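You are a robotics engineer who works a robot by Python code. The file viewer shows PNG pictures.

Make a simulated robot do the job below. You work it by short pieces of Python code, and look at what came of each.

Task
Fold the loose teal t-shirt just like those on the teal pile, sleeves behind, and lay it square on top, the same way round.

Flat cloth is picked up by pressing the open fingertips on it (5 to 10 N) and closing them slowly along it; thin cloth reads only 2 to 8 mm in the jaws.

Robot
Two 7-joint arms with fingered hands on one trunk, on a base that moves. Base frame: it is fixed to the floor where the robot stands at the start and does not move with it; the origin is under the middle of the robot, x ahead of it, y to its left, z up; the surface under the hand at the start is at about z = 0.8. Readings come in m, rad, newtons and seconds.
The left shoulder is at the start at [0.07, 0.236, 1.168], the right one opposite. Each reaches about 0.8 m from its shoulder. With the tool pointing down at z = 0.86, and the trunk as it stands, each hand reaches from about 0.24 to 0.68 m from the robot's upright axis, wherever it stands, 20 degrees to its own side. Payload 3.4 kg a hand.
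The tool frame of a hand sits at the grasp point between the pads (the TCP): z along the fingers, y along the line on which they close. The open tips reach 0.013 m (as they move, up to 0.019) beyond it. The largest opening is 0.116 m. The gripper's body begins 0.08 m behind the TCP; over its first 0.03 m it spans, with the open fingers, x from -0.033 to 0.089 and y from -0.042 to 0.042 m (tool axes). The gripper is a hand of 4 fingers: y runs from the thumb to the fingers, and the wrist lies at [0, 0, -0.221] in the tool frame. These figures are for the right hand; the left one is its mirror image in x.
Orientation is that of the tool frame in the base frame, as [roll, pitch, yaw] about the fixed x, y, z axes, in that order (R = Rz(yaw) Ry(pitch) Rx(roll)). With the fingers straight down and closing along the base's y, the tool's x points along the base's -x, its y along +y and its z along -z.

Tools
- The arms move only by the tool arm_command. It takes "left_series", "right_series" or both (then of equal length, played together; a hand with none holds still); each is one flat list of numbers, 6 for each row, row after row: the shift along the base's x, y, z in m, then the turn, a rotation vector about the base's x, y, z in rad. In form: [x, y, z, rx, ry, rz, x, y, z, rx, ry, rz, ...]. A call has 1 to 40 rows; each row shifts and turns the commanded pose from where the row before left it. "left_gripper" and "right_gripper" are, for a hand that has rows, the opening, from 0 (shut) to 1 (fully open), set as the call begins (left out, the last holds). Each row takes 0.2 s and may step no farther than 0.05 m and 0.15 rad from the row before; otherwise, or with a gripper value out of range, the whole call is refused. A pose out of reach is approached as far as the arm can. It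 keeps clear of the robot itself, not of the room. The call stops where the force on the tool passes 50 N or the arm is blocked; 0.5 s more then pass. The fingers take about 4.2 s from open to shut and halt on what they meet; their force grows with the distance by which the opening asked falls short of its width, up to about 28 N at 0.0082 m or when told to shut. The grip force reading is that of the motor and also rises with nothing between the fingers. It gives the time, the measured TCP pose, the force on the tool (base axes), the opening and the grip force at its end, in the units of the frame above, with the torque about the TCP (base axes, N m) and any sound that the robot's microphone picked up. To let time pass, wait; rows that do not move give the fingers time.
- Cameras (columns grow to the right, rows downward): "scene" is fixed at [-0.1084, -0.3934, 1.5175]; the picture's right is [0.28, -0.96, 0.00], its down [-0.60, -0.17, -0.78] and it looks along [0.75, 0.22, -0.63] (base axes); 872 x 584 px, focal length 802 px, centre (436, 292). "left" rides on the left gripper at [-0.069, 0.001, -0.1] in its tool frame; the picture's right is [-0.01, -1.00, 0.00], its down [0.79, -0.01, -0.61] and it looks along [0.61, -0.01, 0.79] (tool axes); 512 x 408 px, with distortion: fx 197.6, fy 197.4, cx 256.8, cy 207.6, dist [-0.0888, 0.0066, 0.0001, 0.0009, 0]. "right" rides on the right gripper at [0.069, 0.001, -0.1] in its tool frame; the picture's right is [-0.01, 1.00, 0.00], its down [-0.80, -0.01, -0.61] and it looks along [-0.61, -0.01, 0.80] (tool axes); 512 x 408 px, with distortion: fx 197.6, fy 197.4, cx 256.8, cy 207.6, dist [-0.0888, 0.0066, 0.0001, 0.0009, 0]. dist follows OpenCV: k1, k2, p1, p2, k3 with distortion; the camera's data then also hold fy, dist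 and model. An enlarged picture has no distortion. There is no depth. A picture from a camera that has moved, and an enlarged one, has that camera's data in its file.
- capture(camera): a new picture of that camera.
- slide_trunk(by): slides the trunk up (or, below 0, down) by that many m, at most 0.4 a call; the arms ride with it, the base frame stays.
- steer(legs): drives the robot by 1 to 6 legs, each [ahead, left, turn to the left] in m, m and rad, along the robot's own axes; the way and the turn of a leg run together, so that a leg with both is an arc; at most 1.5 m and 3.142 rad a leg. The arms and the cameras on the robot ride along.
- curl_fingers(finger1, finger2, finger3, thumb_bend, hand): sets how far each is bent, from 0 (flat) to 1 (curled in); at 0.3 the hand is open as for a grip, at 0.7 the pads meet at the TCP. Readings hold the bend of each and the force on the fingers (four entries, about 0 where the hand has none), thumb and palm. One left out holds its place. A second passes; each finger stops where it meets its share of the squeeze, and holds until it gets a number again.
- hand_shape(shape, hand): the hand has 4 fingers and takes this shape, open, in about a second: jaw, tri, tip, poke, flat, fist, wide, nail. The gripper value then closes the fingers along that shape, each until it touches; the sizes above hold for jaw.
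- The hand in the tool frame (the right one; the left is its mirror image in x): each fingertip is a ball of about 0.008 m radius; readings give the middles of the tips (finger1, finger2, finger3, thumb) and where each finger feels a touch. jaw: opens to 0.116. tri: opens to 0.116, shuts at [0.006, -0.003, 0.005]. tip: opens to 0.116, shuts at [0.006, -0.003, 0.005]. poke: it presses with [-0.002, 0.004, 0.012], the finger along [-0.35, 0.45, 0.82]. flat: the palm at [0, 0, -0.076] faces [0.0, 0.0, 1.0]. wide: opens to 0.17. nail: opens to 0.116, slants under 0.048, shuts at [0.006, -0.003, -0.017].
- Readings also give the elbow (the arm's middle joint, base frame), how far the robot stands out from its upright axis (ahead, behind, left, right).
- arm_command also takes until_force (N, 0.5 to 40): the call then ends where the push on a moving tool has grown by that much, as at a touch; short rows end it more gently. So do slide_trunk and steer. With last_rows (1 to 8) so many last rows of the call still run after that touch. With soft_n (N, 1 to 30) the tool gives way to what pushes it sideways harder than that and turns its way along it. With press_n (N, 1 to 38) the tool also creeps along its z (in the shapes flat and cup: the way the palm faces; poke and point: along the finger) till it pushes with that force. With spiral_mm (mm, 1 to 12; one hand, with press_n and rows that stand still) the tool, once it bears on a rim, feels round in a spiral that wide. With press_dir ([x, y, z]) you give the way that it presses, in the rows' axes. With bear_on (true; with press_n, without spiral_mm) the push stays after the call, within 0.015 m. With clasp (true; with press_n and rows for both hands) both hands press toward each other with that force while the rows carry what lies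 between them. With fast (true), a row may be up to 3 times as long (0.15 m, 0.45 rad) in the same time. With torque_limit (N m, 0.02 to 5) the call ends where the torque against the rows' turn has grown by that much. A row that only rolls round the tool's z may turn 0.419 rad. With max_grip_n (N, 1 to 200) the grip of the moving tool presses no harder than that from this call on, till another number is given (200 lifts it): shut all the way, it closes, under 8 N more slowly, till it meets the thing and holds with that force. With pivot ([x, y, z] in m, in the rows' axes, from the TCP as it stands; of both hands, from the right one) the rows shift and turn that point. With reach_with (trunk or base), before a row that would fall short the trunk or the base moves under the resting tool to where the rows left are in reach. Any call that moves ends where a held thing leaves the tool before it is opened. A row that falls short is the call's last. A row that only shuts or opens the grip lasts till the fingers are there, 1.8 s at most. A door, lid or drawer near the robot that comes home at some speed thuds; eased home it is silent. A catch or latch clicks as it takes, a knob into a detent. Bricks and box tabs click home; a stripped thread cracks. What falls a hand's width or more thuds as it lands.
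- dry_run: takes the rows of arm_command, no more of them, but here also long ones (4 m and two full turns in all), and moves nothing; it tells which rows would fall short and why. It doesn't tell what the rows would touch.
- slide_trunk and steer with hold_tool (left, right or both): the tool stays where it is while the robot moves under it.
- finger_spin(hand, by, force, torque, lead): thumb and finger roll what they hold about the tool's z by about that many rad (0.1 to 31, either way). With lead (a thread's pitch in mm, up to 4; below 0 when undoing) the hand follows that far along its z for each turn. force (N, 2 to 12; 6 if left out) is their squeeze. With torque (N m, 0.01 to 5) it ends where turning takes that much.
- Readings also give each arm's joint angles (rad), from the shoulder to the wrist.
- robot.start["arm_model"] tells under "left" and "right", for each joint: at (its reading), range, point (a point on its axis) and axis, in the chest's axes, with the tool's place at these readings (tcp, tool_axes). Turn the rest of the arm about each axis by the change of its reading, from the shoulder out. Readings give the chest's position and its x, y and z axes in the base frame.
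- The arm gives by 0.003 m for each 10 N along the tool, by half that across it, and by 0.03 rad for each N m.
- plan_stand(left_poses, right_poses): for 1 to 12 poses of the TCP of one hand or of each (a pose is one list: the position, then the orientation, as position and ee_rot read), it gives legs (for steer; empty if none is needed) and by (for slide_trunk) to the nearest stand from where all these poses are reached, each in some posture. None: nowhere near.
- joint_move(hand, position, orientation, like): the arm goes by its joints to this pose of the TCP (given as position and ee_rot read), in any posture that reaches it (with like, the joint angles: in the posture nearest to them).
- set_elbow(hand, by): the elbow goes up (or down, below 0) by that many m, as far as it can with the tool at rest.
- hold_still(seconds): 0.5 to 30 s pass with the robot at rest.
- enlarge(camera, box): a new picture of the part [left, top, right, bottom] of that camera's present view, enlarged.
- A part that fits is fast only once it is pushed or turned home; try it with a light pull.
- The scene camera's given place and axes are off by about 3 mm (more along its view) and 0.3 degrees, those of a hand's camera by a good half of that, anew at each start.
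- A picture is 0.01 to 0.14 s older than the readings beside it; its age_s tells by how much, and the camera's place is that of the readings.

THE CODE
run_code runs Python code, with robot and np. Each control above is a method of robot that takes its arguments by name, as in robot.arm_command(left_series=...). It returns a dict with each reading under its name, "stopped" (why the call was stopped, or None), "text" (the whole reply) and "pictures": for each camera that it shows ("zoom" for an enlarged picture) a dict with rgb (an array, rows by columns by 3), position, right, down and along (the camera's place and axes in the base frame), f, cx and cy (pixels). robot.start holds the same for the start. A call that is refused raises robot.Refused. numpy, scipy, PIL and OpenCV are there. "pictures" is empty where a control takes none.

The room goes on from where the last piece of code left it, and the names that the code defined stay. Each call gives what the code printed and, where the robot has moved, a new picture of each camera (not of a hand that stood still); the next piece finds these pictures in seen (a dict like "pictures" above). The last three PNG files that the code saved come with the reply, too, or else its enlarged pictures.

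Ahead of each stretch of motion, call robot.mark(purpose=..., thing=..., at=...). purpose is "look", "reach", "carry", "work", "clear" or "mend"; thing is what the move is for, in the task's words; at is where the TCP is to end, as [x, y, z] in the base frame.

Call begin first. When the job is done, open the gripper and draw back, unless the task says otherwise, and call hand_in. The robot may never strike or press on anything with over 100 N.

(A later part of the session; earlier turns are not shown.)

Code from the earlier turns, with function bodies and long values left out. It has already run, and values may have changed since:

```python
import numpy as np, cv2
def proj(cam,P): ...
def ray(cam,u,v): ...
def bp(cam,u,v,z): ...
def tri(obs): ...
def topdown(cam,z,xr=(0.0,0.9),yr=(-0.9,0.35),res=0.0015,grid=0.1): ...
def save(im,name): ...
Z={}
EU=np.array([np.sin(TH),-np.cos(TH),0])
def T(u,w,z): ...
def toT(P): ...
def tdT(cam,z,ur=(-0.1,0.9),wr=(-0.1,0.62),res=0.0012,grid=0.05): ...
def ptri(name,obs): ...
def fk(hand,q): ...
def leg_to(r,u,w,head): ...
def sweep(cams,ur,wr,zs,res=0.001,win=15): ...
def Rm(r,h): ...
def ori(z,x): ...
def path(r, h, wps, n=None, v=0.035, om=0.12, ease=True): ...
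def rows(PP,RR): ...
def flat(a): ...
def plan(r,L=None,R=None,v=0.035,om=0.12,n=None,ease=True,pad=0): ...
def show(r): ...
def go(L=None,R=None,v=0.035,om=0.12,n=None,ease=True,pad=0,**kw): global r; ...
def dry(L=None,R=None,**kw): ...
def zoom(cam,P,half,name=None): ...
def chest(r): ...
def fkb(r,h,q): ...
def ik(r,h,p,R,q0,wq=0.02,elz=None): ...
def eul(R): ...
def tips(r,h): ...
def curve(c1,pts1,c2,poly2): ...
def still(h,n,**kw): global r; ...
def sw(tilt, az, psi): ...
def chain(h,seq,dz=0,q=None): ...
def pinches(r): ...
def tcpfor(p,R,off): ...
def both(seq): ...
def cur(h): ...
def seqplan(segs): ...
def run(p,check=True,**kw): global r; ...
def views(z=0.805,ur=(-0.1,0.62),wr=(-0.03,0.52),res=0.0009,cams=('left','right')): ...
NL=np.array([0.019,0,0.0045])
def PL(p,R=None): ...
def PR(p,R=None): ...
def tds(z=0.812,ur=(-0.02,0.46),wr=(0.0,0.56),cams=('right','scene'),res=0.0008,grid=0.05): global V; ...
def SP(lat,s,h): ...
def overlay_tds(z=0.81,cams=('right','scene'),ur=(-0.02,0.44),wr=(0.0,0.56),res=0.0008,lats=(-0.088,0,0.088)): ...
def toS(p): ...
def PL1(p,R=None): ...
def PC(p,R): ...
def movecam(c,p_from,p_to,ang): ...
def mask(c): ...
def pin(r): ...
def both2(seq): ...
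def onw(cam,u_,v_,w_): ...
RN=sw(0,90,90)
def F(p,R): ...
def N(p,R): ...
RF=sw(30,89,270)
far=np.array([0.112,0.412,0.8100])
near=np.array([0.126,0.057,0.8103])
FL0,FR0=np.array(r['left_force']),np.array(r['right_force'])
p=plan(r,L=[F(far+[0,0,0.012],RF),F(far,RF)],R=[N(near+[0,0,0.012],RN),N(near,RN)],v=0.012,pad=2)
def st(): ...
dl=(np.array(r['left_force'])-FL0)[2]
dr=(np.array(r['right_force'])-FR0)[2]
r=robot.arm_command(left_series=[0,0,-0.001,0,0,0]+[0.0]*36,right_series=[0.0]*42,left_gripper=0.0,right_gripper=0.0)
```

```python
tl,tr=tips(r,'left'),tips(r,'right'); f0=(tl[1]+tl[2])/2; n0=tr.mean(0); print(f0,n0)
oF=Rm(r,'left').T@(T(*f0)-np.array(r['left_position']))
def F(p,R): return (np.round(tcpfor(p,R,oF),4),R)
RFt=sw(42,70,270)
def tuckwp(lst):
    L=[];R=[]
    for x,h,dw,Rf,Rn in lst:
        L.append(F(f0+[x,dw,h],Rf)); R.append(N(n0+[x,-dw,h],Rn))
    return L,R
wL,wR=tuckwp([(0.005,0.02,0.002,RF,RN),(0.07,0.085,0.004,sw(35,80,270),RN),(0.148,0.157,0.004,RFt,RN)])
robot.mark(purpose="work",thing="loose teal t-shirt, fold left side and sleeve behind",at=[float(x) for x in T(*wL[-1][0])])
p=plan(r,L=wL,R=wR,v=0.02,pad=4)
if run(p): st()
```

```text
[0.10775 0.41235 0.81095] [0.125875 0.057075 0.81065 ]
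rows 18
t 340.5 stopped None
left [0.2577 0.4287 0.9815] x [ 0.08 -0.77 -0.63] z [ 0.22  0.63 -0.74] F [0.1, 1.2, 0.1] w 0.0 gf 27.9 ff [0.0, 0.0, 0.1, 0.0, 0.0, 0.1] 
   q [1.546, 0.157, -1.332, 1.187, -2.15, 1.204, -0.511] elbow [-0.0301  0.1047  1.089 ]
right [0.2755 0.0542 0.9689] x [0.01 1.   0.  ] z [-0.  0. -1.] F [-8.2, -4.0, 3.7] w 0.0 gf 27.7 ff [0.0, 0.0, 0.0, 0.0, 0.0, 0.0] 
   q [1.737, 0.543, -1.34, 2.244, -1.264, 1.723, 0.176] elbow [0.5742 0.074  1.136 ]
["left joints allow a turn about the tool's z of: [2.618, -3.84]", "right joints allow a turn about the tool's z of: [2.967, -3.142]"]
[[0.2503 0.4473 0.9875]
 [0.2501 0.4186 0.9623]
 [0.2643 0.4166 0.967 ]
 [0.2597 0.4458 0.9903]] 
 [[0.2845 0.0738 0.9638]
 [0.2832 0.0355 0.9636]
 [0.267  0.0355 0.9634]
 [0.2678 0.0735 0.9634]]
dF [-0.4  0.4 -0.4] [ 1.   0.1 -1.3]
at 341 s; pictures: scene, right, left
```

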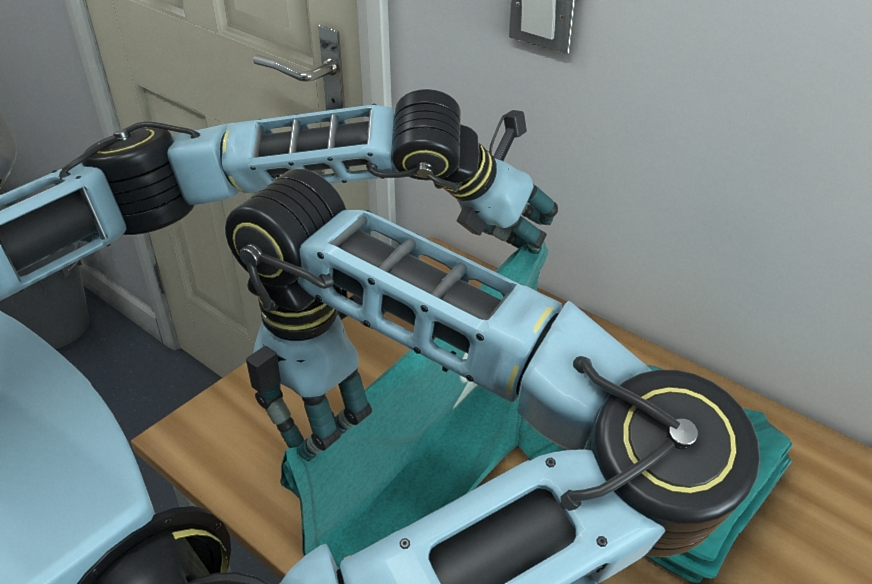

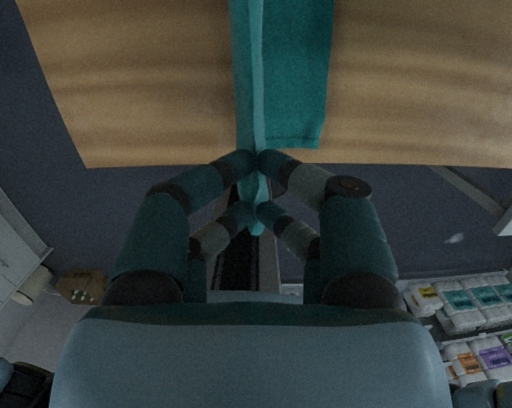

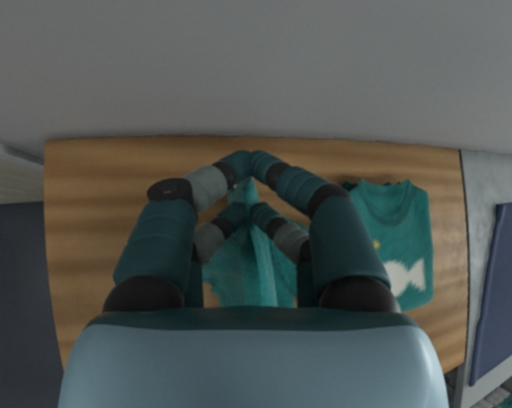

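```python
Z['l1']=robot.enlarge(camera='left',box=[160,160,350,312])['pictures']['zoom']
Z['r1']=robot.enlarge(camera='right',box=[150,0,370,176])['pictures']['zoom']
Z['s1']=robot.enlarge(camera='scene',box=[230,220,650,584])['pictures']['zoom']
```

```text
at 343 s; pictures: 514_zoom.png, 515_zoom.png, 516_zoom.png
```

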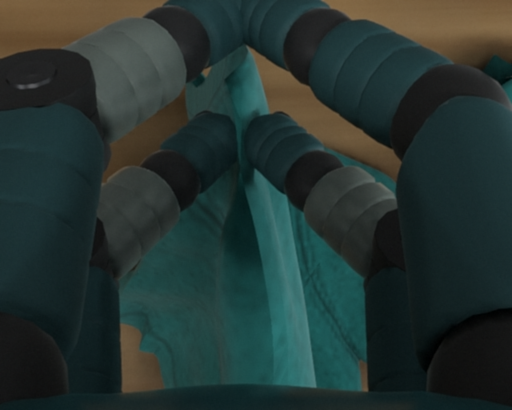

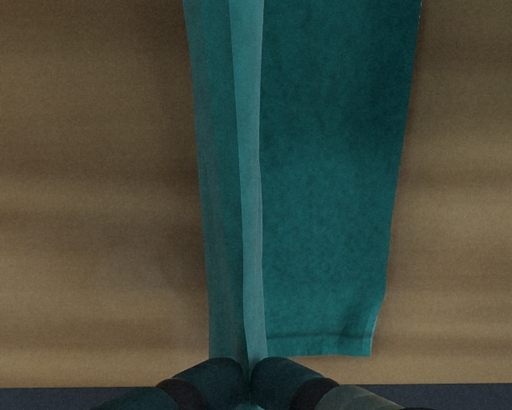

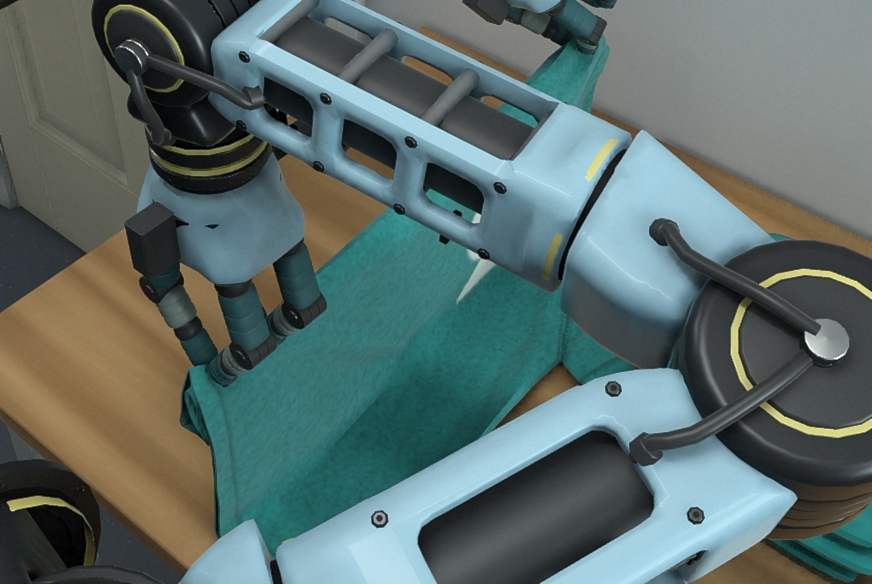

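```python
tl,tr=tips(r,'left'),tips(r,'right'); f1=(tl[1]+tl[2])/2; n1=(tr[0]+tr[3])/2
for s in (0,0.25,0.5,0.75,1):
    q=n1+(f1-n1)*s; print(s,q,np.round(proj(Z['s1'],T(*q))),np.round(proj(Z['l1'],T(*q))), np.round(proj(Z['s1'],T(*(q-[0,0,0.02])))))
for px in [(122,322),(143,348),(165,385),(125,270),(188,85)]:
    print(px,[toT(bp(Z['l1'],*px,zz)) for zz in (0.808,0.84,0.87,0.90)])
for px in [(372,353),(420,5)]: print(px,toT(bp(Z['r1'],*px,0.806)))
for px in [(210,350),(186,5)]: print(px,[toT(bp(Z['r1'],*px,zz)) for zz in (0.92,0.90)])
print(toT(Z['l1']['position']))
```

```text
0 [0.27615 0.07365 0.9636 ] [261. 325.] [ 410. 1462.] [264. 348.]
0.25 [0.2714125 0.1596375 0.9638625] [357. 240.] [ 368. 1123.] [358. 263.]
0.5 [0.266675 0.245625 0.964125] [440. 166.] [327. 791.] [440. 189.]
0.75 [0.2619375 0.3316125 0.9643875] [513. 101.] [287. 466.] [512. 123.]
1 [0.2572  0.4176  0.96465] [579.  43.] [247. 146.] [577.  65.]
(122, 322) [array([0.2137, 0.3262, 0.808 ]), array([0.2154, 0.3363, 0.84  ]), array([0.217 , 0.3458, 0.87  ]), array([0.2186, 0.3553, 0.9   ])]
(143, 348) [array([0.2239, 0.3105, 0.808 ]), array([0.2244, 0.3224, 0.84  ]), array([0.225 , 0.3335, 0.87  ]), array([0.2255, 0.3446, 0.9   ])]
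(165, 385) [array([0.2343, 0.2886, 0.808 ]), array([0.2338, 0.3029, 0.84  ]), array([0.2332, 0.3162, 0.87  ]), array([0.2327, 0.3296, 0.9   ])]
(125, 270) [array([0.2169, 0.3539, 0.808 ]), array([0.2183, 0.361 , 0.84  ]), array([0.2195, 0.3676, 0.87  ]), array([0.2208, 0.3743, 0.9   ])]
(188, 85) [array([0.2579, 0.4541, 0.808 ]), array([0.2547, 0.4501, 0.84  ]), array([0.2518, 0.4465, 0.87  ]), array([0.2488, 0.4428, 0.9   ])]
(372, 353) [0.3613 0.0258 0.806 ]
(420, 5) [0.3543 0.1851 0.806 ]
(210, 350) [array([0.2604, 0.07  , 0.92  ]), array([0.2582, 0.0629, 0.9   ])]
(186, 5) [array([0.2612, 0.1591, 0.92  ]), array([0.259 , 0.1639, 0.9   ])]
[0.2292 0.4183 1.0989]
at 343 s; pictures: none, as the robot has not moved
```

```python
ims=[robot.enlarge(camera='left',box=[190,225,290,310])['pictures']['zoom'] for _ in range(3)]
Z['l2']=ims[0]
im=np.mean([i['rgb'].astype(float) for i in ims],0)
im=np.clip((im-15)*2.6,0,255).astype(np.uint8)
save(cv2.resize(im,None,fx=1.8,fy=1.8,interpolation=cv2.INTER_CUBIC),'a.png')
```

```text
at 345 s; pictures: a.png
```

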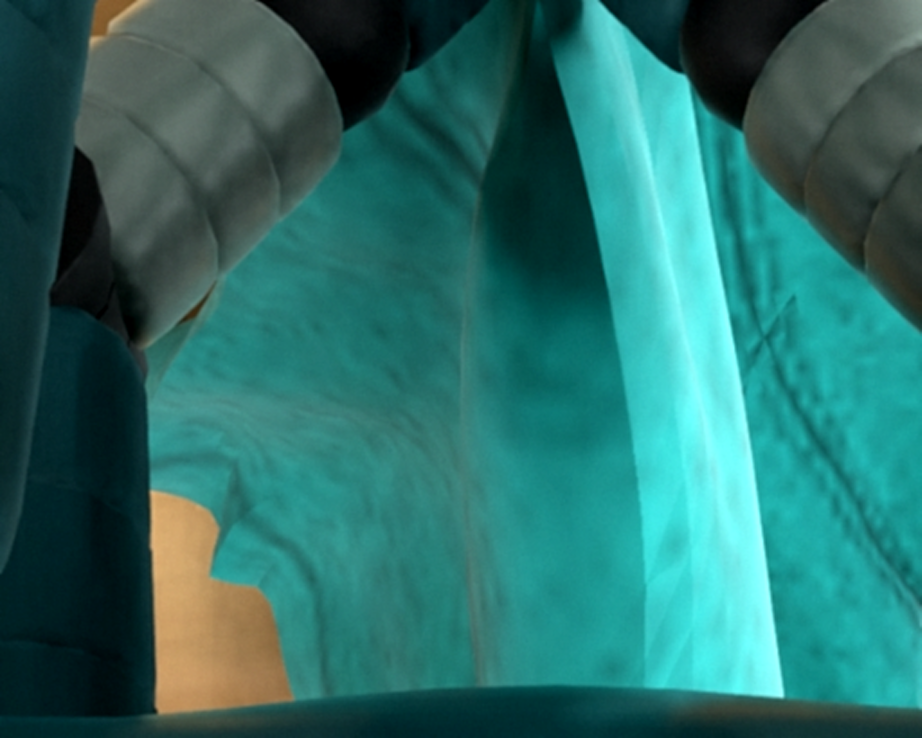

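```python
wL=[F(f0+[0.172,0.003,0.188],sw(44,68,270))]; wR=[N(n0+[0.166,-0.004,0.175],RN)]
p=plan(r,L=wL,R=wR,v=0.015,pad=3)
if run(p):
    st()
    ims=[robot.enlarge(camera='left',box=[175,190,325,310])['pictures']['zoom'] for _ in range(2)]
    Z['l2']=ims[0]
    im=np.mean([i['rgb'].astype(float) for i in ims],0)
    save(cv2.resize(np.clip((im-15)*2.4,0,255).astype(np.uint8),None,fx=1.5,fy=1.5,interpolation=cv2.INTER_CUBIC),'a.png')
```

```text
rows 8
t 349.3 stopped None
left [0.2798 0.4259 1.0158] x [ 0.1  -0.76 -0.64] z [ 0.26  0.64 -0.72] F [0.4, 0.3, 0.8] w 0.0 gf 28.5 ff [0.0, 0.0, 0.0, 0.0, 0.0, 0.0] 
   q [1.592, 0.11, -1.3, 1.152, -2.129, 1.206, -0.513] elbow [-0.0171  0.105   1.102 ]
right [0.2915 0.053  0.9898] x [-0.  1.  0.] z [ 0.01  0.   -1.  ] F [-8.4, -3.8, 5.1] w 0.0 gf 27.8 ff [0.1, 0.1, 0.1, 0.0, 0.0, 0.1] 
   q [1.766, 0.586, -1.29, 2.246, -1.196, 1.773, 0.147] elbow [0.585  0.0668 1.144 ]
["left joints allow a turn about the tool's z of: [2.443, -3.84]", "right joints allow a turn about the tool's z of: [3.491, -3.142]"]
[[0.2725 0.4446 1.0219]
 [0.2728 0.4165 0.996 ]
 [0.2868 0.414  1.0013]
 [0.2817 0.4428 1.0251]] 
 [[0.2987 0.0722 0.9844]
 [0.2994 0.0344 0.9847]
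 [0.2832 0.0342 0.9842]
 [0.2836 0.0722 0.9841]]
dF [-0.1 -0.5  0.3] [0.8 0.3 0.1]
at 349 s; pictures: scene, right, left, a.png
```

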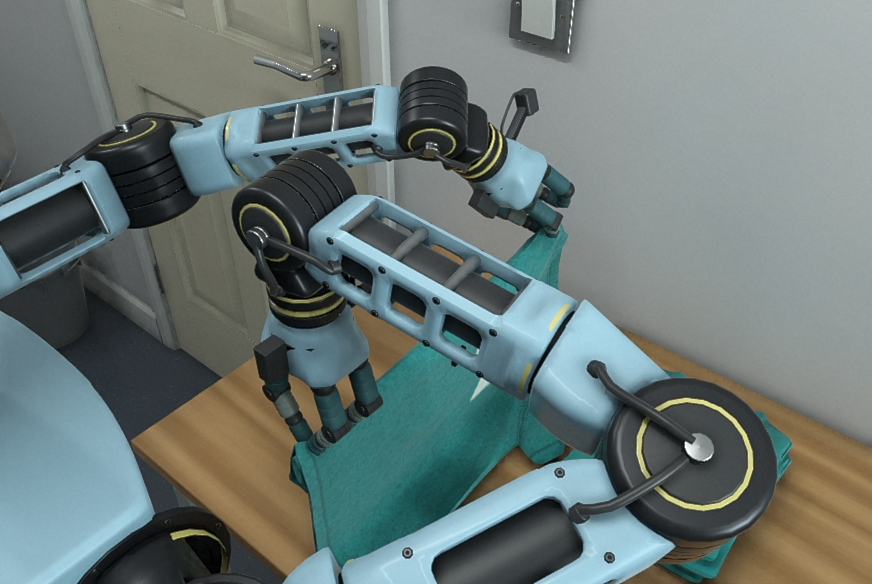

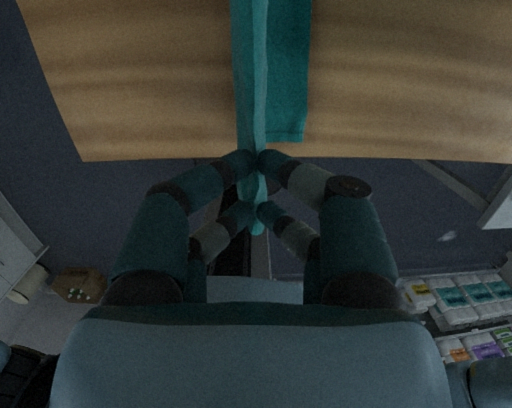

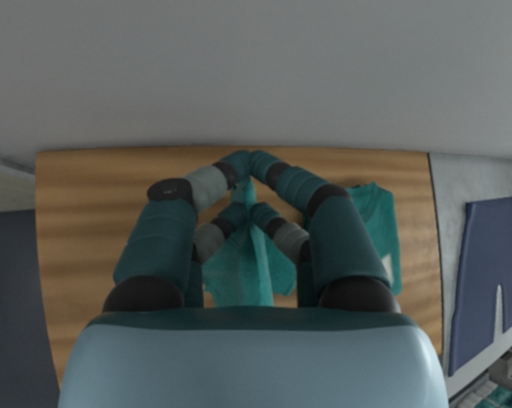

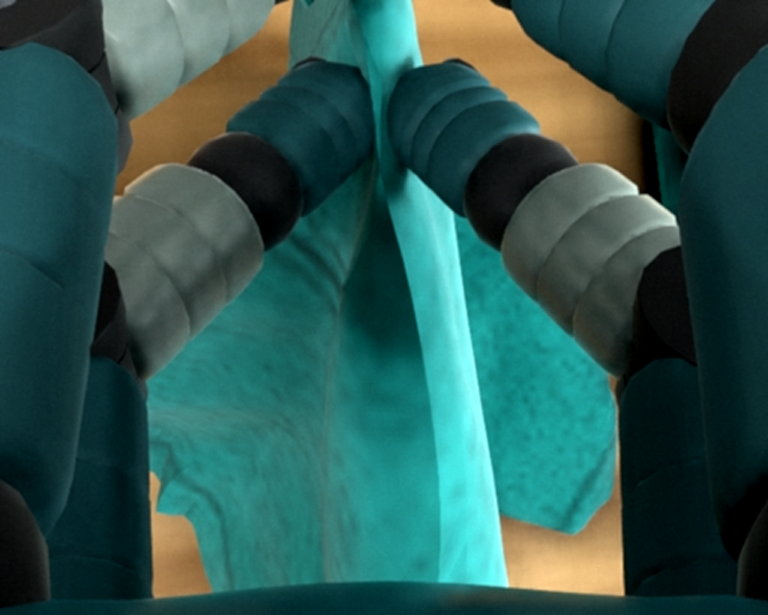

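```python
def tuckwp2(lst):
    L=[];R=[]
    for xf,hf,xn,hn,dw,Rf,Rn in lst:
        L.append(F(f0+[xf,dw,hf],Rf)); R.append(N(n0+[xn,-dw,hn],Rn))
    return L,R
lst=[(0.152,0.135,0.147,0.13,0.004,sw(42,68,270),RN),
     (0.10,0.095,0.095,0.092,0.004,sw(39,66,270),sw(3,0,90)),
     (0.042,0.06,0.036,0.058,0.004,sw(37,62,270),sw(7,0,90)),
     (-0.012,0.032,-0.02,0.032,0.004,sw(35,58,270),sw(11,0,90)),
     (-0.042,0.016,-0.05,0.016,0.003,sw(35,55,270),sw(14,0,90))]
wL,wR=tuckwp2(lst)
chain('left',wL[-2:]); chain('right',wR[-2:])
p=plan(r,L=wL,R=wR,v=0.018,pad=2); print(len(p['left_series'])//6,robot.dry_run(**p)['text'][:400])
```

```text
left 0 [0.0963 0.4301 0.8577] [ 1.29  0.57 -1.28  1.29 -1.92  1.03 -0.87] 0.0 0.0 [-0.1402  0.069   1.0274]
left 0 [0.066  0.4293 0.8415] [ 1.24  0.63 -1.25  1.27 -1.85  1.   -0.98] 0.0 0.0 [-0.1549  0.0588  1.0204]
right 0 [0.105  0.0531 0.8471] [ 1.61 -0.24 -1.67  1.55 -1.49  1.65  0.22] 0.0 0.0 [0.3638 0.0901 1.0966]
right 0 [0.0748 0.0541 0.831 ] [ 1.39 -0.35 -1.57  1.38 -1.71  1.82  0.16] 0.006 0.01 [0.3349 0.0741 1.0445]
22 every row is in reach
left fingertips at the last pose, as now bent (base frame): [[0.775, -0.114, 0.843], [0.745, -0.1, 0.824], [0.738, -0.112, 0.83], [0.771, -0.121, 0.847]]
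right fingertips at the last pose, as now bent (base frame): [[0.421, 0.016, 0.828], [0.386, 0.031, 0.828], [0.392, 0.046, 0.825], [0.427, 0.029, 0.825]]
at 351 s; pictures: scene
```

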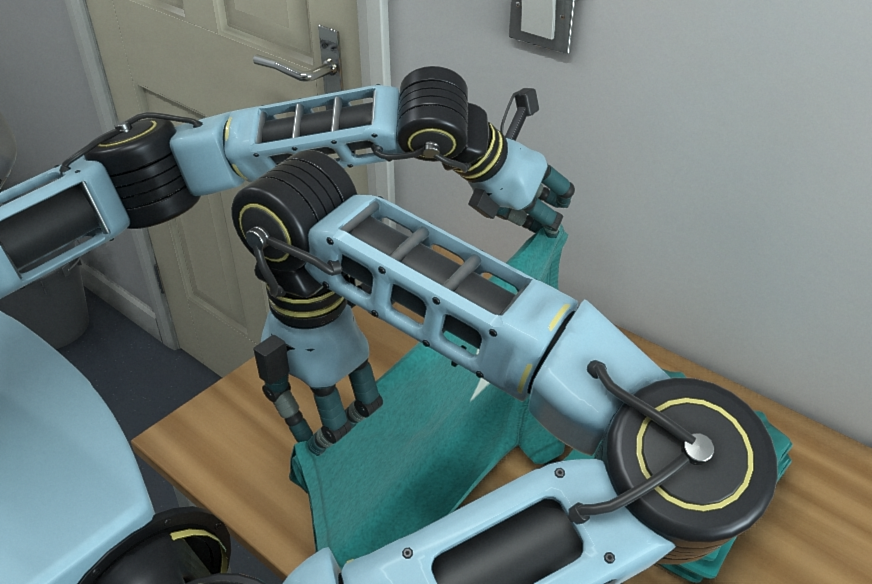

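```python
lst[-1]=(-0.042,0.016,-0.05,0.016,0.003,sw(35,55,270),sw(11,0,90)); lst[-2]=(-0.012,0.032,-0.02,0.032,0.004,sw(35,58,270),sw(9,0,90))
wL,wR=tuckwp2(lst)
robot.mark(purpose="work",thing="loose teal t-shirt, fold left side and sleeve behind",at=[float(x) for x in T(*wL[-1][0])])
p=plan(r,L=wL,R=wR,v=0.018,pad=2)
if run(p):
    st()
    Z['l1']=robot.enlarge(camera='left',box=[150,130,380,314])['pictures']['zoom']
    Z['r1']=robot.enlarge(camera='right',box=[130,0,420,232])['pictures']['zoom']
```

```text
rows 22
t 357.0 stopped None
left [0.0658 0.429  0.8417] x [ 0.08 -0.88 -0.46] z [ 0.33  0.46 -0.82] F [0.1, 0.6, 0.7] w 0.0 gf 28.2 ff [0.0, 0.0, 0.0, 0.0, 0.0, 0.0] 
   q [1.257, 0.637, -1.269, 1.283, -1.834, 0.995, -0.969] elbow [-0.1556  0.0573  1.024 ]
right [0.0744 0.0535 0.8312] x [ 0.  1. -0.] z [ 0.19 -0.   -0.98] F [-9.2, -3.7, 5.0] w 0.0 gf 27.9 ff [0.0, 0.0, 0.1, 0.1, 0.0, 0.0] 
   q [1.576, -0.353, -1.695, 1.401, -1.511, 1.634, 0.182] elbow [0.3361 0.0765 1.086 ]
["left joints allow a turn about the tool's z of: [1.92, -4.363]", "right joints allow a turn about the tool's z of: [2.793, -3.142]"]
[[0.0592 0.4489 0.8433]
 [0.0592 0.4159 0.824 ]
 [0.0728 0.4141 0.8305]
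 [0.0681 0.4474 0.8473]] 
 [[0.0838 0.0732 0.8278]
 [0.083  0.0348 0.8276]
 [0.0671 0.0347 0.8243]
 [0.0678 0.0727 0.8242]]
dF [-0.4 -0.2  0.2] [0.  0.4 0. ]
at 357 s; pictures: scene, right, left, 529_zoom.png, 530_zoom.png
```

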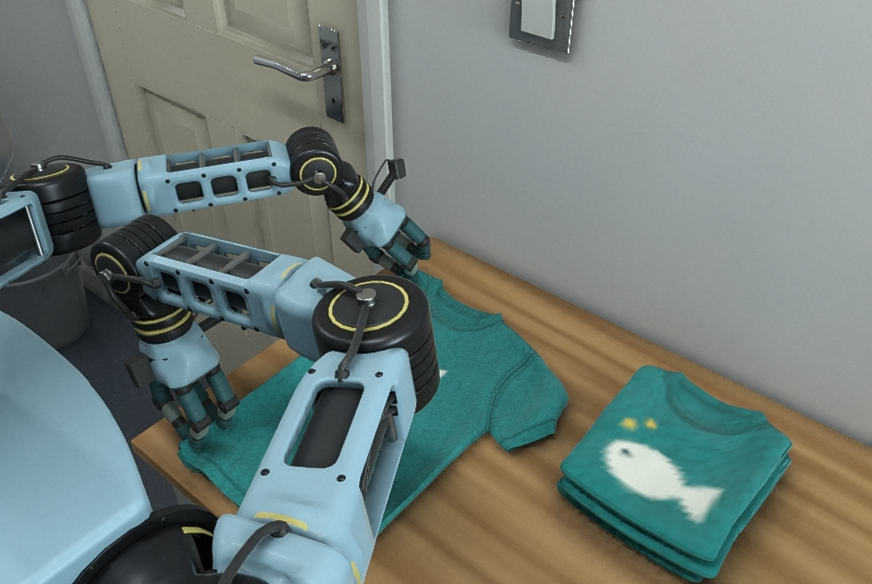

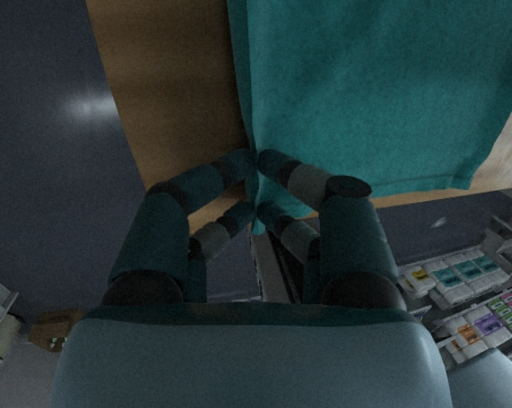

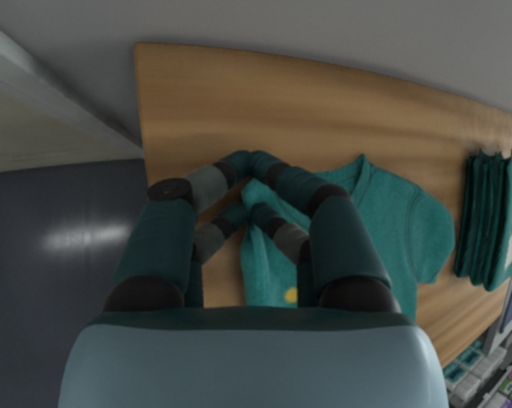

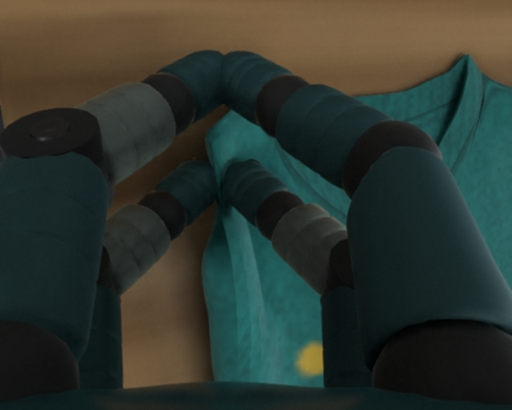

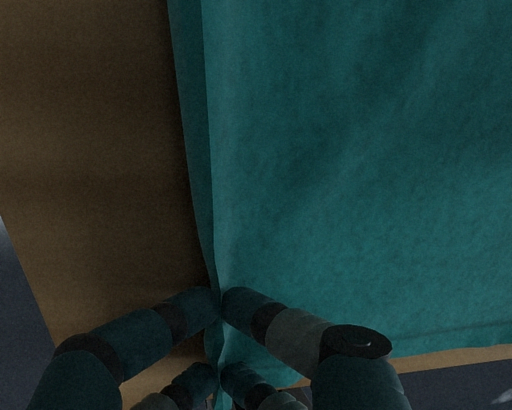

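```python
robot.mark(purpose="clear",thing="loose teal t-shirt",at=[float(x) for x in r['left_position']])
still(['left','right'],5,left_gripper=0.33,right_gripper=0.33); st()
Z['l1']=robot.enlarge(camera='left',box=[150,130,380,314])['pictures']['zoom']
Z['r1']=robot.enlarge(camera='right',box=[130,30,420,262])['pictures']['zoom']
```

```text
t 358.9 stopped None
left [0.0659 0.429  0.8418] x [ 0.08 -0.88 -0.46] z [ 0.33  0.46 -0.82] F [1.1, 0.3, 1.2] w 0.04 gf 0.0 ff [0.0, 0.1, 0.0, 0.1, 0.0, 0.0] 
   q [1.257, 0.637, -1.269, 1.283, -1.834, 0.995, -0.969] elbow [-0.1556  0.0573  1.024 ]
right [0.0744 0.0534 0.8314] x [ 0.  1. -0.] z [ 0.19 -0.   -0.98] F [-9.3, -3.8, 4.1] w 0.0384 gf 0.1 ff [0.0, 0.0, 0.1, 0.1, 0.1, 0.0] 
   q [1.576, -0.353, -1.695, 1.401, -1.511, 1.634, 0.182] elbow [0.3361 0.0765 1.086 ]
["left joints allow a turn about the tool's z of: [1.92, -4.363]", "right joints allow a turn about the tool's z of: [2.793, -3.142]"]
[[0.0404 0.4501 0.8369]
 [0.0424 0.4163 0.8199]
 [0.0934 0.4117 0.8391]
 [0.0906 0.4447 0.856 ]] 
 [[0.1028 0.072  0.8313]
 [0.1039 0.0345 0.8316]
 [0.0477 0.0349 0.8216]
 [0.0494 0.0725 0.8214]]
dF [ 0.6 -0.5  0.7] [-0.1  0.3 -0.9]
at 359 s; pictures: scene, right, left, 533_zoom.png, 534_zoom.png
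```

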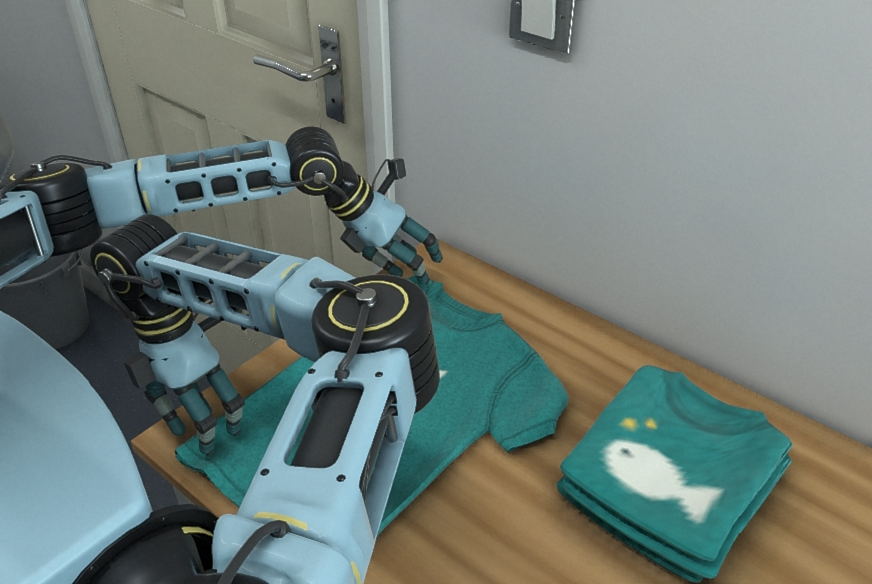

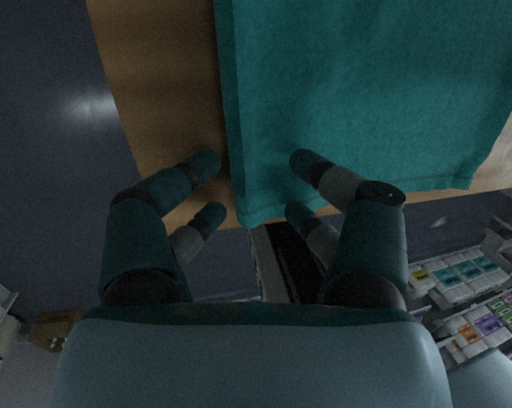

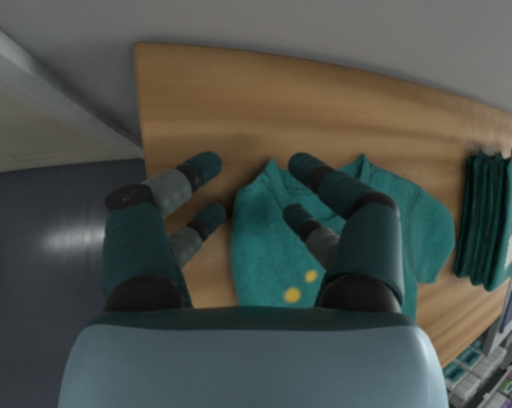

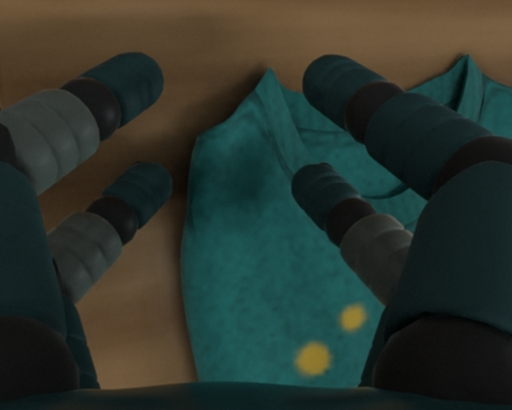

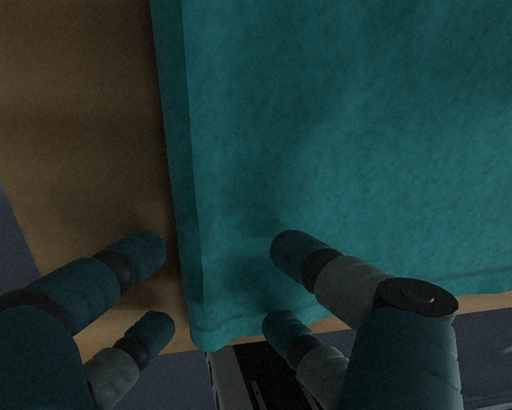

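```python
V={c:robot.capture(camera=c)['pictures'][c] for c in ('scene','right','left')}
a1=tdT(V['left'],0.812,(0.0,0.40),(0.24,0.50),0.0006,0.02); a2=tdT(V['right'],0.812,(0.0,0.40),(-0.02,0.24),0.0006,0.02)
a3=tdT(V['scene'],0.812,(0.0,0.40),(-0.02,0.50),0.0006,0.02)
a12=np.vstack([a1,a2]); n=min(len(a12),len(a3))
save(np.hstack([a12[:n],a3[:n]]),'a.png')
```

```text
at 359 s; pictures: a.png
```

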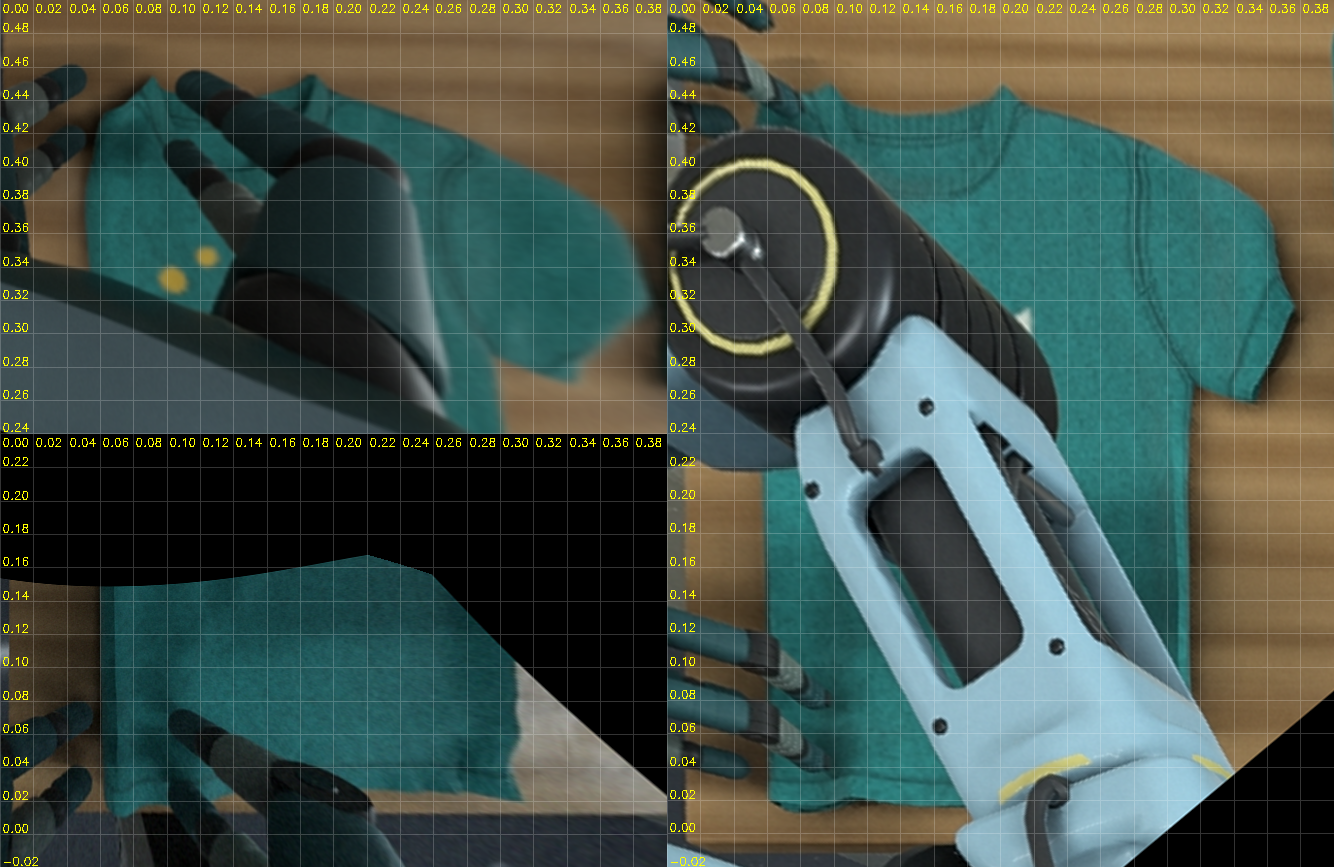

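```python
oF=NL.copy()
RF=sw(37,90,270)
far=np.array([0.235,0.412,0.8100]); near=np.array([0.240,0.057,0.8103])
cl,cr=cur('left'),cur('right')
wL=[(cl+[-0.004,-0.004,0.03],None),F([0.16,0.41,0.88],sw(36,75,270)),F(far+[0,0,0.04],RF)]
wR=[(cr+[-0.003,0,0.03],None),N([0.165,0.057,0.875],sw(4,0,90)),N(near+[0,0,0.04],RN)]
chain('left',[F(far,RF),F(far+[-0.015,0,0.016],sw(41,105,270)),F(far+[-0.19,0,0.13],RF)])
chain('right',[N(near,RN),N(near+[-0.015,0,0.016],sw(12,180,90)),N(near+[-0.19,0,0.13],sw(10,180,90))])
robot.mark(purpose="reach",thing="loose teal t-shirt, right fold line at shoulder and hem",at=[float(x) for x in T(*tcpfor(far,RF,NL))])
p=plan(r,L=wL,R=wR,v=0.028,pad=1)
if run(p,left_gripper=None if False else 0.33,right_gripper=0.33):
    V={c:robot.capture(camera=c)['pictures'][c] for c in ('scene','right','left')}
    a1=tdT(V['left'],0.812,(0.0,0.40),(0.24,0.50),0.0006,0.02); a2=tdT(V['right'],0.812,(0.0,0.40),(-0.02,0.24),0.0006,0.02)
    a3=tdT(V['scene'],0.812,(0.0,0.40),(-0.02,0.50),0.0006,0.02)
    a12=np.vstack([a1,a2]); n=min(len(a12),len(a3))
    save(np.hstack([a12[:n],a3[:n]]),'a.png')
```

```text
left 0 [0.235  0.4245 0.825 ] [ 1.36  0.04 -1.52  1.01 -2.35  1.16 -0.45] 0.0 0.0 [-0.0002  0.0994  1.0308]
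left 0 [0.2219 0.4238 0.8414] [ 1.41 -0.03 -1.59  0.97 -2.41  1.3  -0.42] 0.0 0.0 [0.0186 0.0997 1.0425]
left 0 [0.045  0.4245 0.955 ] [ 1.51  0.63 -1.35  1.47 -2.12  1.31 -0.72] 0.0 0.0 [-0.1567  0.0687  1.0796]
right 0 [0.24   0.057  0.8148] [ 1.57  0.42 -1.75  2.19 -1.68  1.42  0.21] 0.0 0.0 [0.539  0.0923 1.0835]
right 0 [0.2259 0.057  0.8307] [ 1.54  0.56 -1.69  2.29 -1.72  1.28  0.17] 0.0 0.0 [0.5746 0.0776 1.0775]
right 0 [0.0508 0.057  0.9447] [ 1.72 -0.13 -1.45  1.65 -1.45  1.48  0.22] 0.0 0.0 [0.3904 0.095  1.1331]
rows 11
t 362.3 stopped None
left [0.2352 0.4247 0.8648] x [ 0.   -0.79 -0.61] z [ 0.    0.61 -0.79] F [0.9, 0.5, 0.3] w 0.04 gf 0.0 ff [0.1, 0.0, 0.0, 0.1, 0.1, 0.0] 
   q [1.424, 0.079, -1.496, 1.096, -2.309, 1.23, -0.45] elbow [-0.0083  0.1023  1.05  ]
right [0.2406 0.0576 0.8544] x [0. 1. 0.] z [-0.  0. -1.] F [-9.2, -4.5, 5.4] w 0.0384 gf 0.1 ff [0.1, 0.0, 0.0, 0.0, 0.1, 0.0] 
   q [1.59, 0.421, -1.627, 2.208, -1.59, 1.524, 0.218] elbow [0.5424 0.0917 1.092 ]
["left joints allow a turn about the tool's z of: [2.618, -3.665]", "right joints allow a turn about the tool's z of: [2.793, -3.142]"]
at 362 s; pictures: scene, right, left, a.png
```

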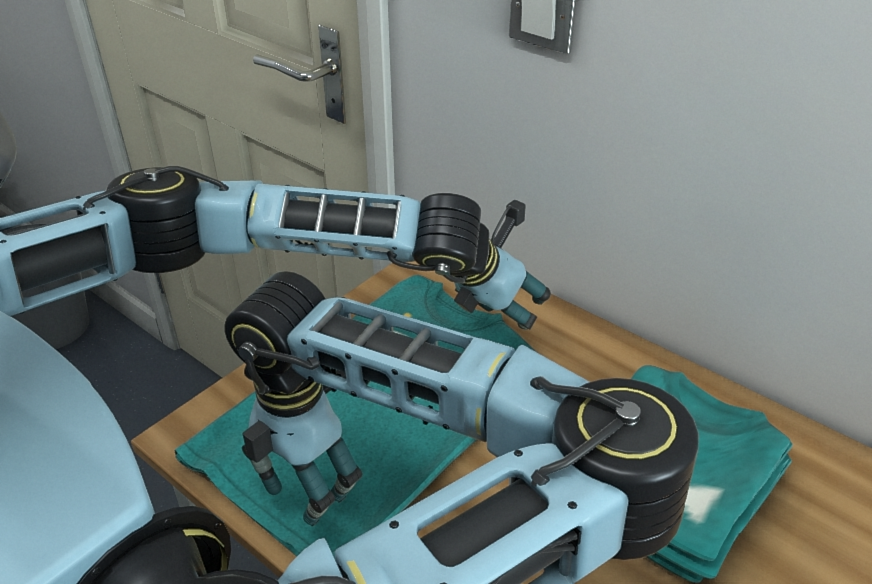

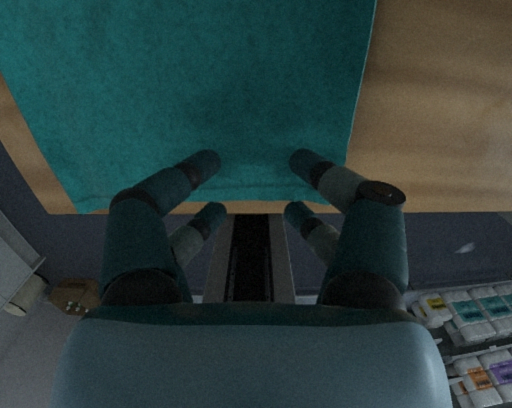

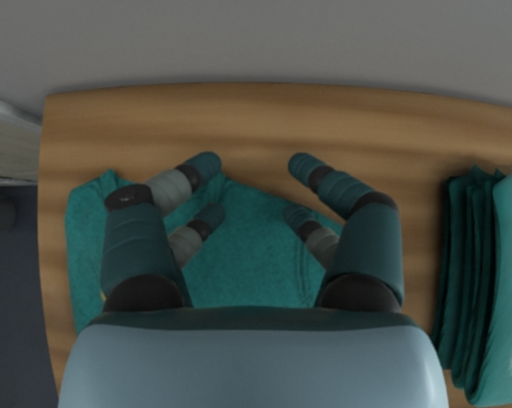

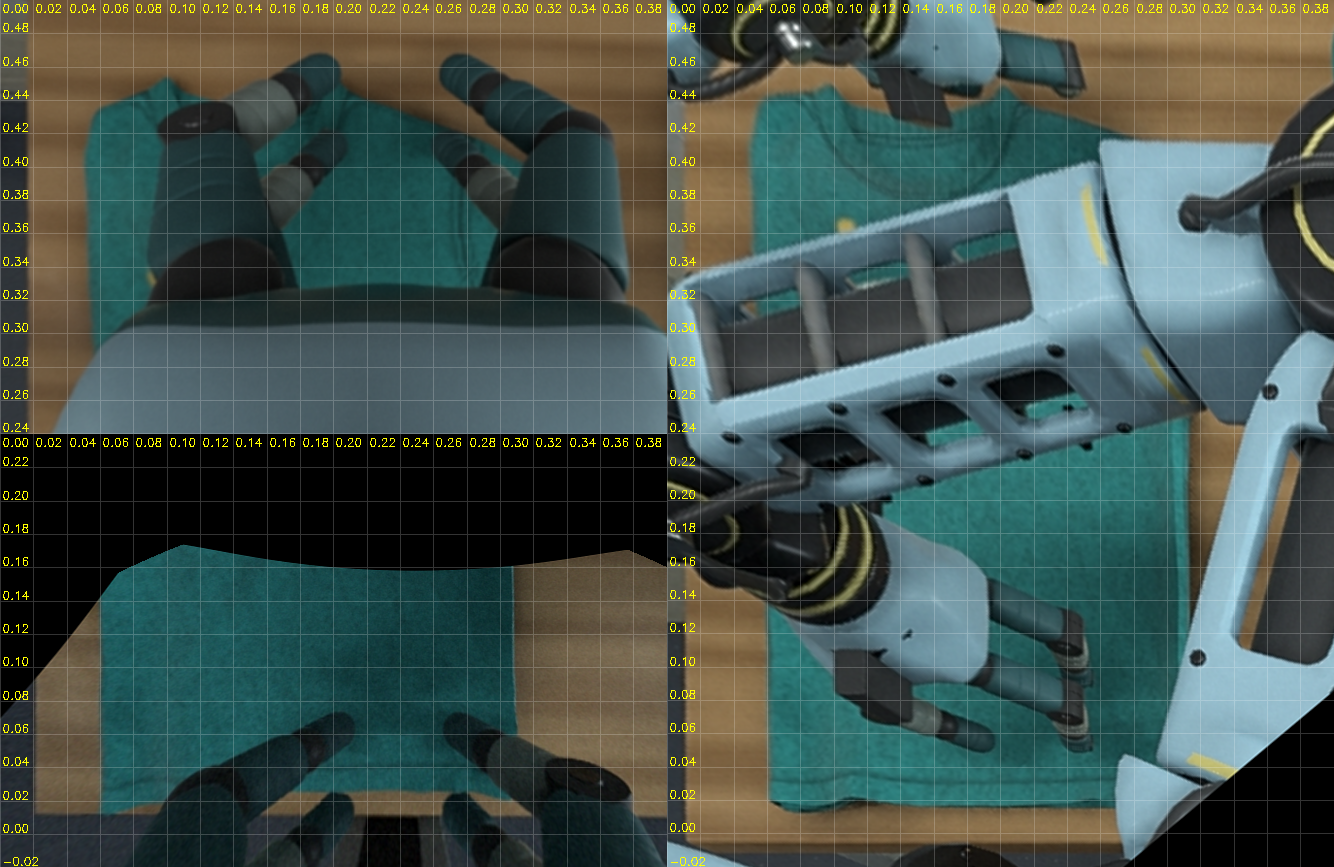

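```python
far=np.array([0.230,0.410,0.8092]); near=np.array([0.236,0.059,0.8085])
FL0,FR0=np.array(r['left_force']),np.array(r['right_force'])
p=plan(r,L=[F(far+[0,0,0.015],RF),F(far+[0,0,0.0005],RF)],R=[N(near+[0,0,0.015],RN),N(near+[0,0,0.0005],RN)],v=0.009,pad=2)
run(p,left_gripper=0.265,right_gripper=0.265); st()
```

```text
rows 9
t 364.7 stopped None
left [0.2295 0.4225 0.8255] x [-0.  -0.8 -0.6] z [-0.   0.6 -0.8] F [1.2, -0.1, 3.6] w 0.0301 gf 0.0 ff [0.1, 0.0, 0.6, 0.0, 0.0, 0.0] 
   q [1.365, 0.082, -1.536, 1.077, -2.346, 1.171, -0.428] elbow [-0.0093  0.0996  1.034 ]
right [0.2352 0.0589 0.8154] x [0. 1. 0.] z [-0.  0. -1.] F [-8.5, -2.7, 10.1] w 0.0304 gf 0.1 ff [0.0, 0.0, 0.1, 0.1, 0.0, 0.0] 
   q [1.525, 0.394, -1.709, 2.173, -1.698, 1.466, 0.216] elbow [0.5362 0.0934 1.073 ]
["left joints allow a turn about the tool's z of: [2.618, -3.665]", "right joints allow a turn about the tool's z of: [2.793, -3.142]"]
[[0.2064 0.4403 0.8326]
 [0.2061 0.4093 0.811 ]
 [0.252  0.411  0.8095]
 [0.2526 0.4399 0.8321]] 
 [[0.2576 0.0777 0.8119]
 [0.2582 0.0399 0.8109]
 [0.2123 0.0405 0.8105]
 [0.2123 0.0782 0.8103]]
dF [ 0.3 -0.6  3.3] [0.7 1.8 4.7]
at 365 s; pictures: scene, right, left
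```

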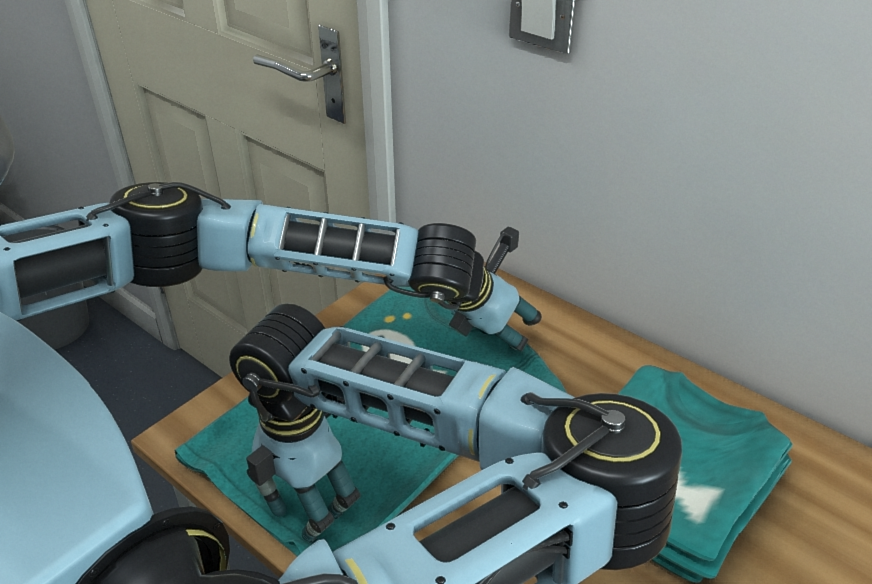

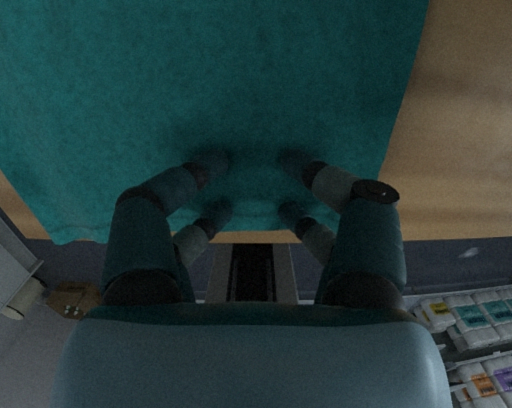

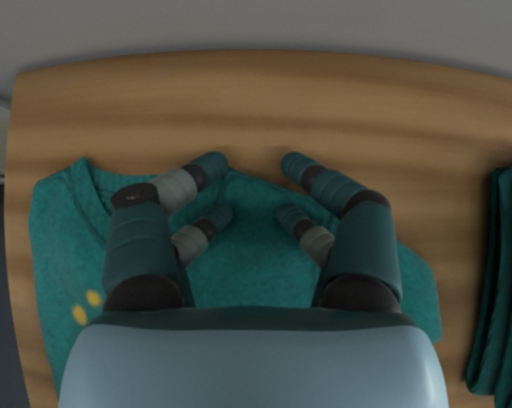

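```python
dl=-0.003*EU
Lr=np.zeros((8,6)); Rr=np.zeros((8,6)); Lr[:5,:3]=dl; Rr[:5,:3]=dl; Lr[0,2]=-0.0009; Rr[0,2]=-0.0006
r=robot.arm_command(left_series=flat(Lr),right_series=flat(Rr),left_gripper=0.0,right_gripper=0.0); show(r); st()
Z['l1']=robot.enlarge(camera='left',box=[170,140,350,284])['pictures']['zoom']
Z['r1']=robot.enlarge(camera='right',box=[150,90,370,266])['pictures']['zoom']
```

```text
t 367.0 stopped None
left [0.216  0.4216 0.8266] x [-0.  -0.8 -0.6] z [ 0.   0.6 -0.8] F [-0.8, -0.1, 8.2] w 0.0 gf 27.7 ff [0.0, 0.0, 2.5, 0.0, 0.0, 0.0] 
   q [1.365, 0.133, -1.532, 1.127, -2.34, 1.171, -0.431] elbow [-0.0233  0.099   1.034 ]
right [0.2205 0.0589 0.8152] x [0. 1. 0.] z [-0.  0. -1.] F [-8.3, -5.0, 10.2] w 0.0 gf 28.2 ff [0.1, 0.0, 0.0, 0.1, 0.1, 0.0] 
   q [1.52, 0.335, -1.703, 2.128, -1.696, 1.471, 0.23] elbow [0.5203 0.0973 1.071 ]
["left joints allow a turn about the tool's z of: [2.793, -3.665]", "right joints allow a turn about the tool's z of: [2.793, -3.142]"]
[[0.2092 0.4403 0.8335]
 [0.2086 0.41   0.8108]
 [0.2253 0.4095 0.8105]
 [0.2179 0.4391 0.8332]] 
 [[0.2361 0.0785 0.8109]
 [0.2353 0.0403 0.8115]
 [0.2198 0.0397 0.8124]
 [0.2215 0.0781 0.8113]]
dF [-1.7 -0.6  7.9] [ 0.9 -0.5  4.8]
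at 367 s; pictures: scene, right, left, 549_zoom.png, 550_zoom.png
```

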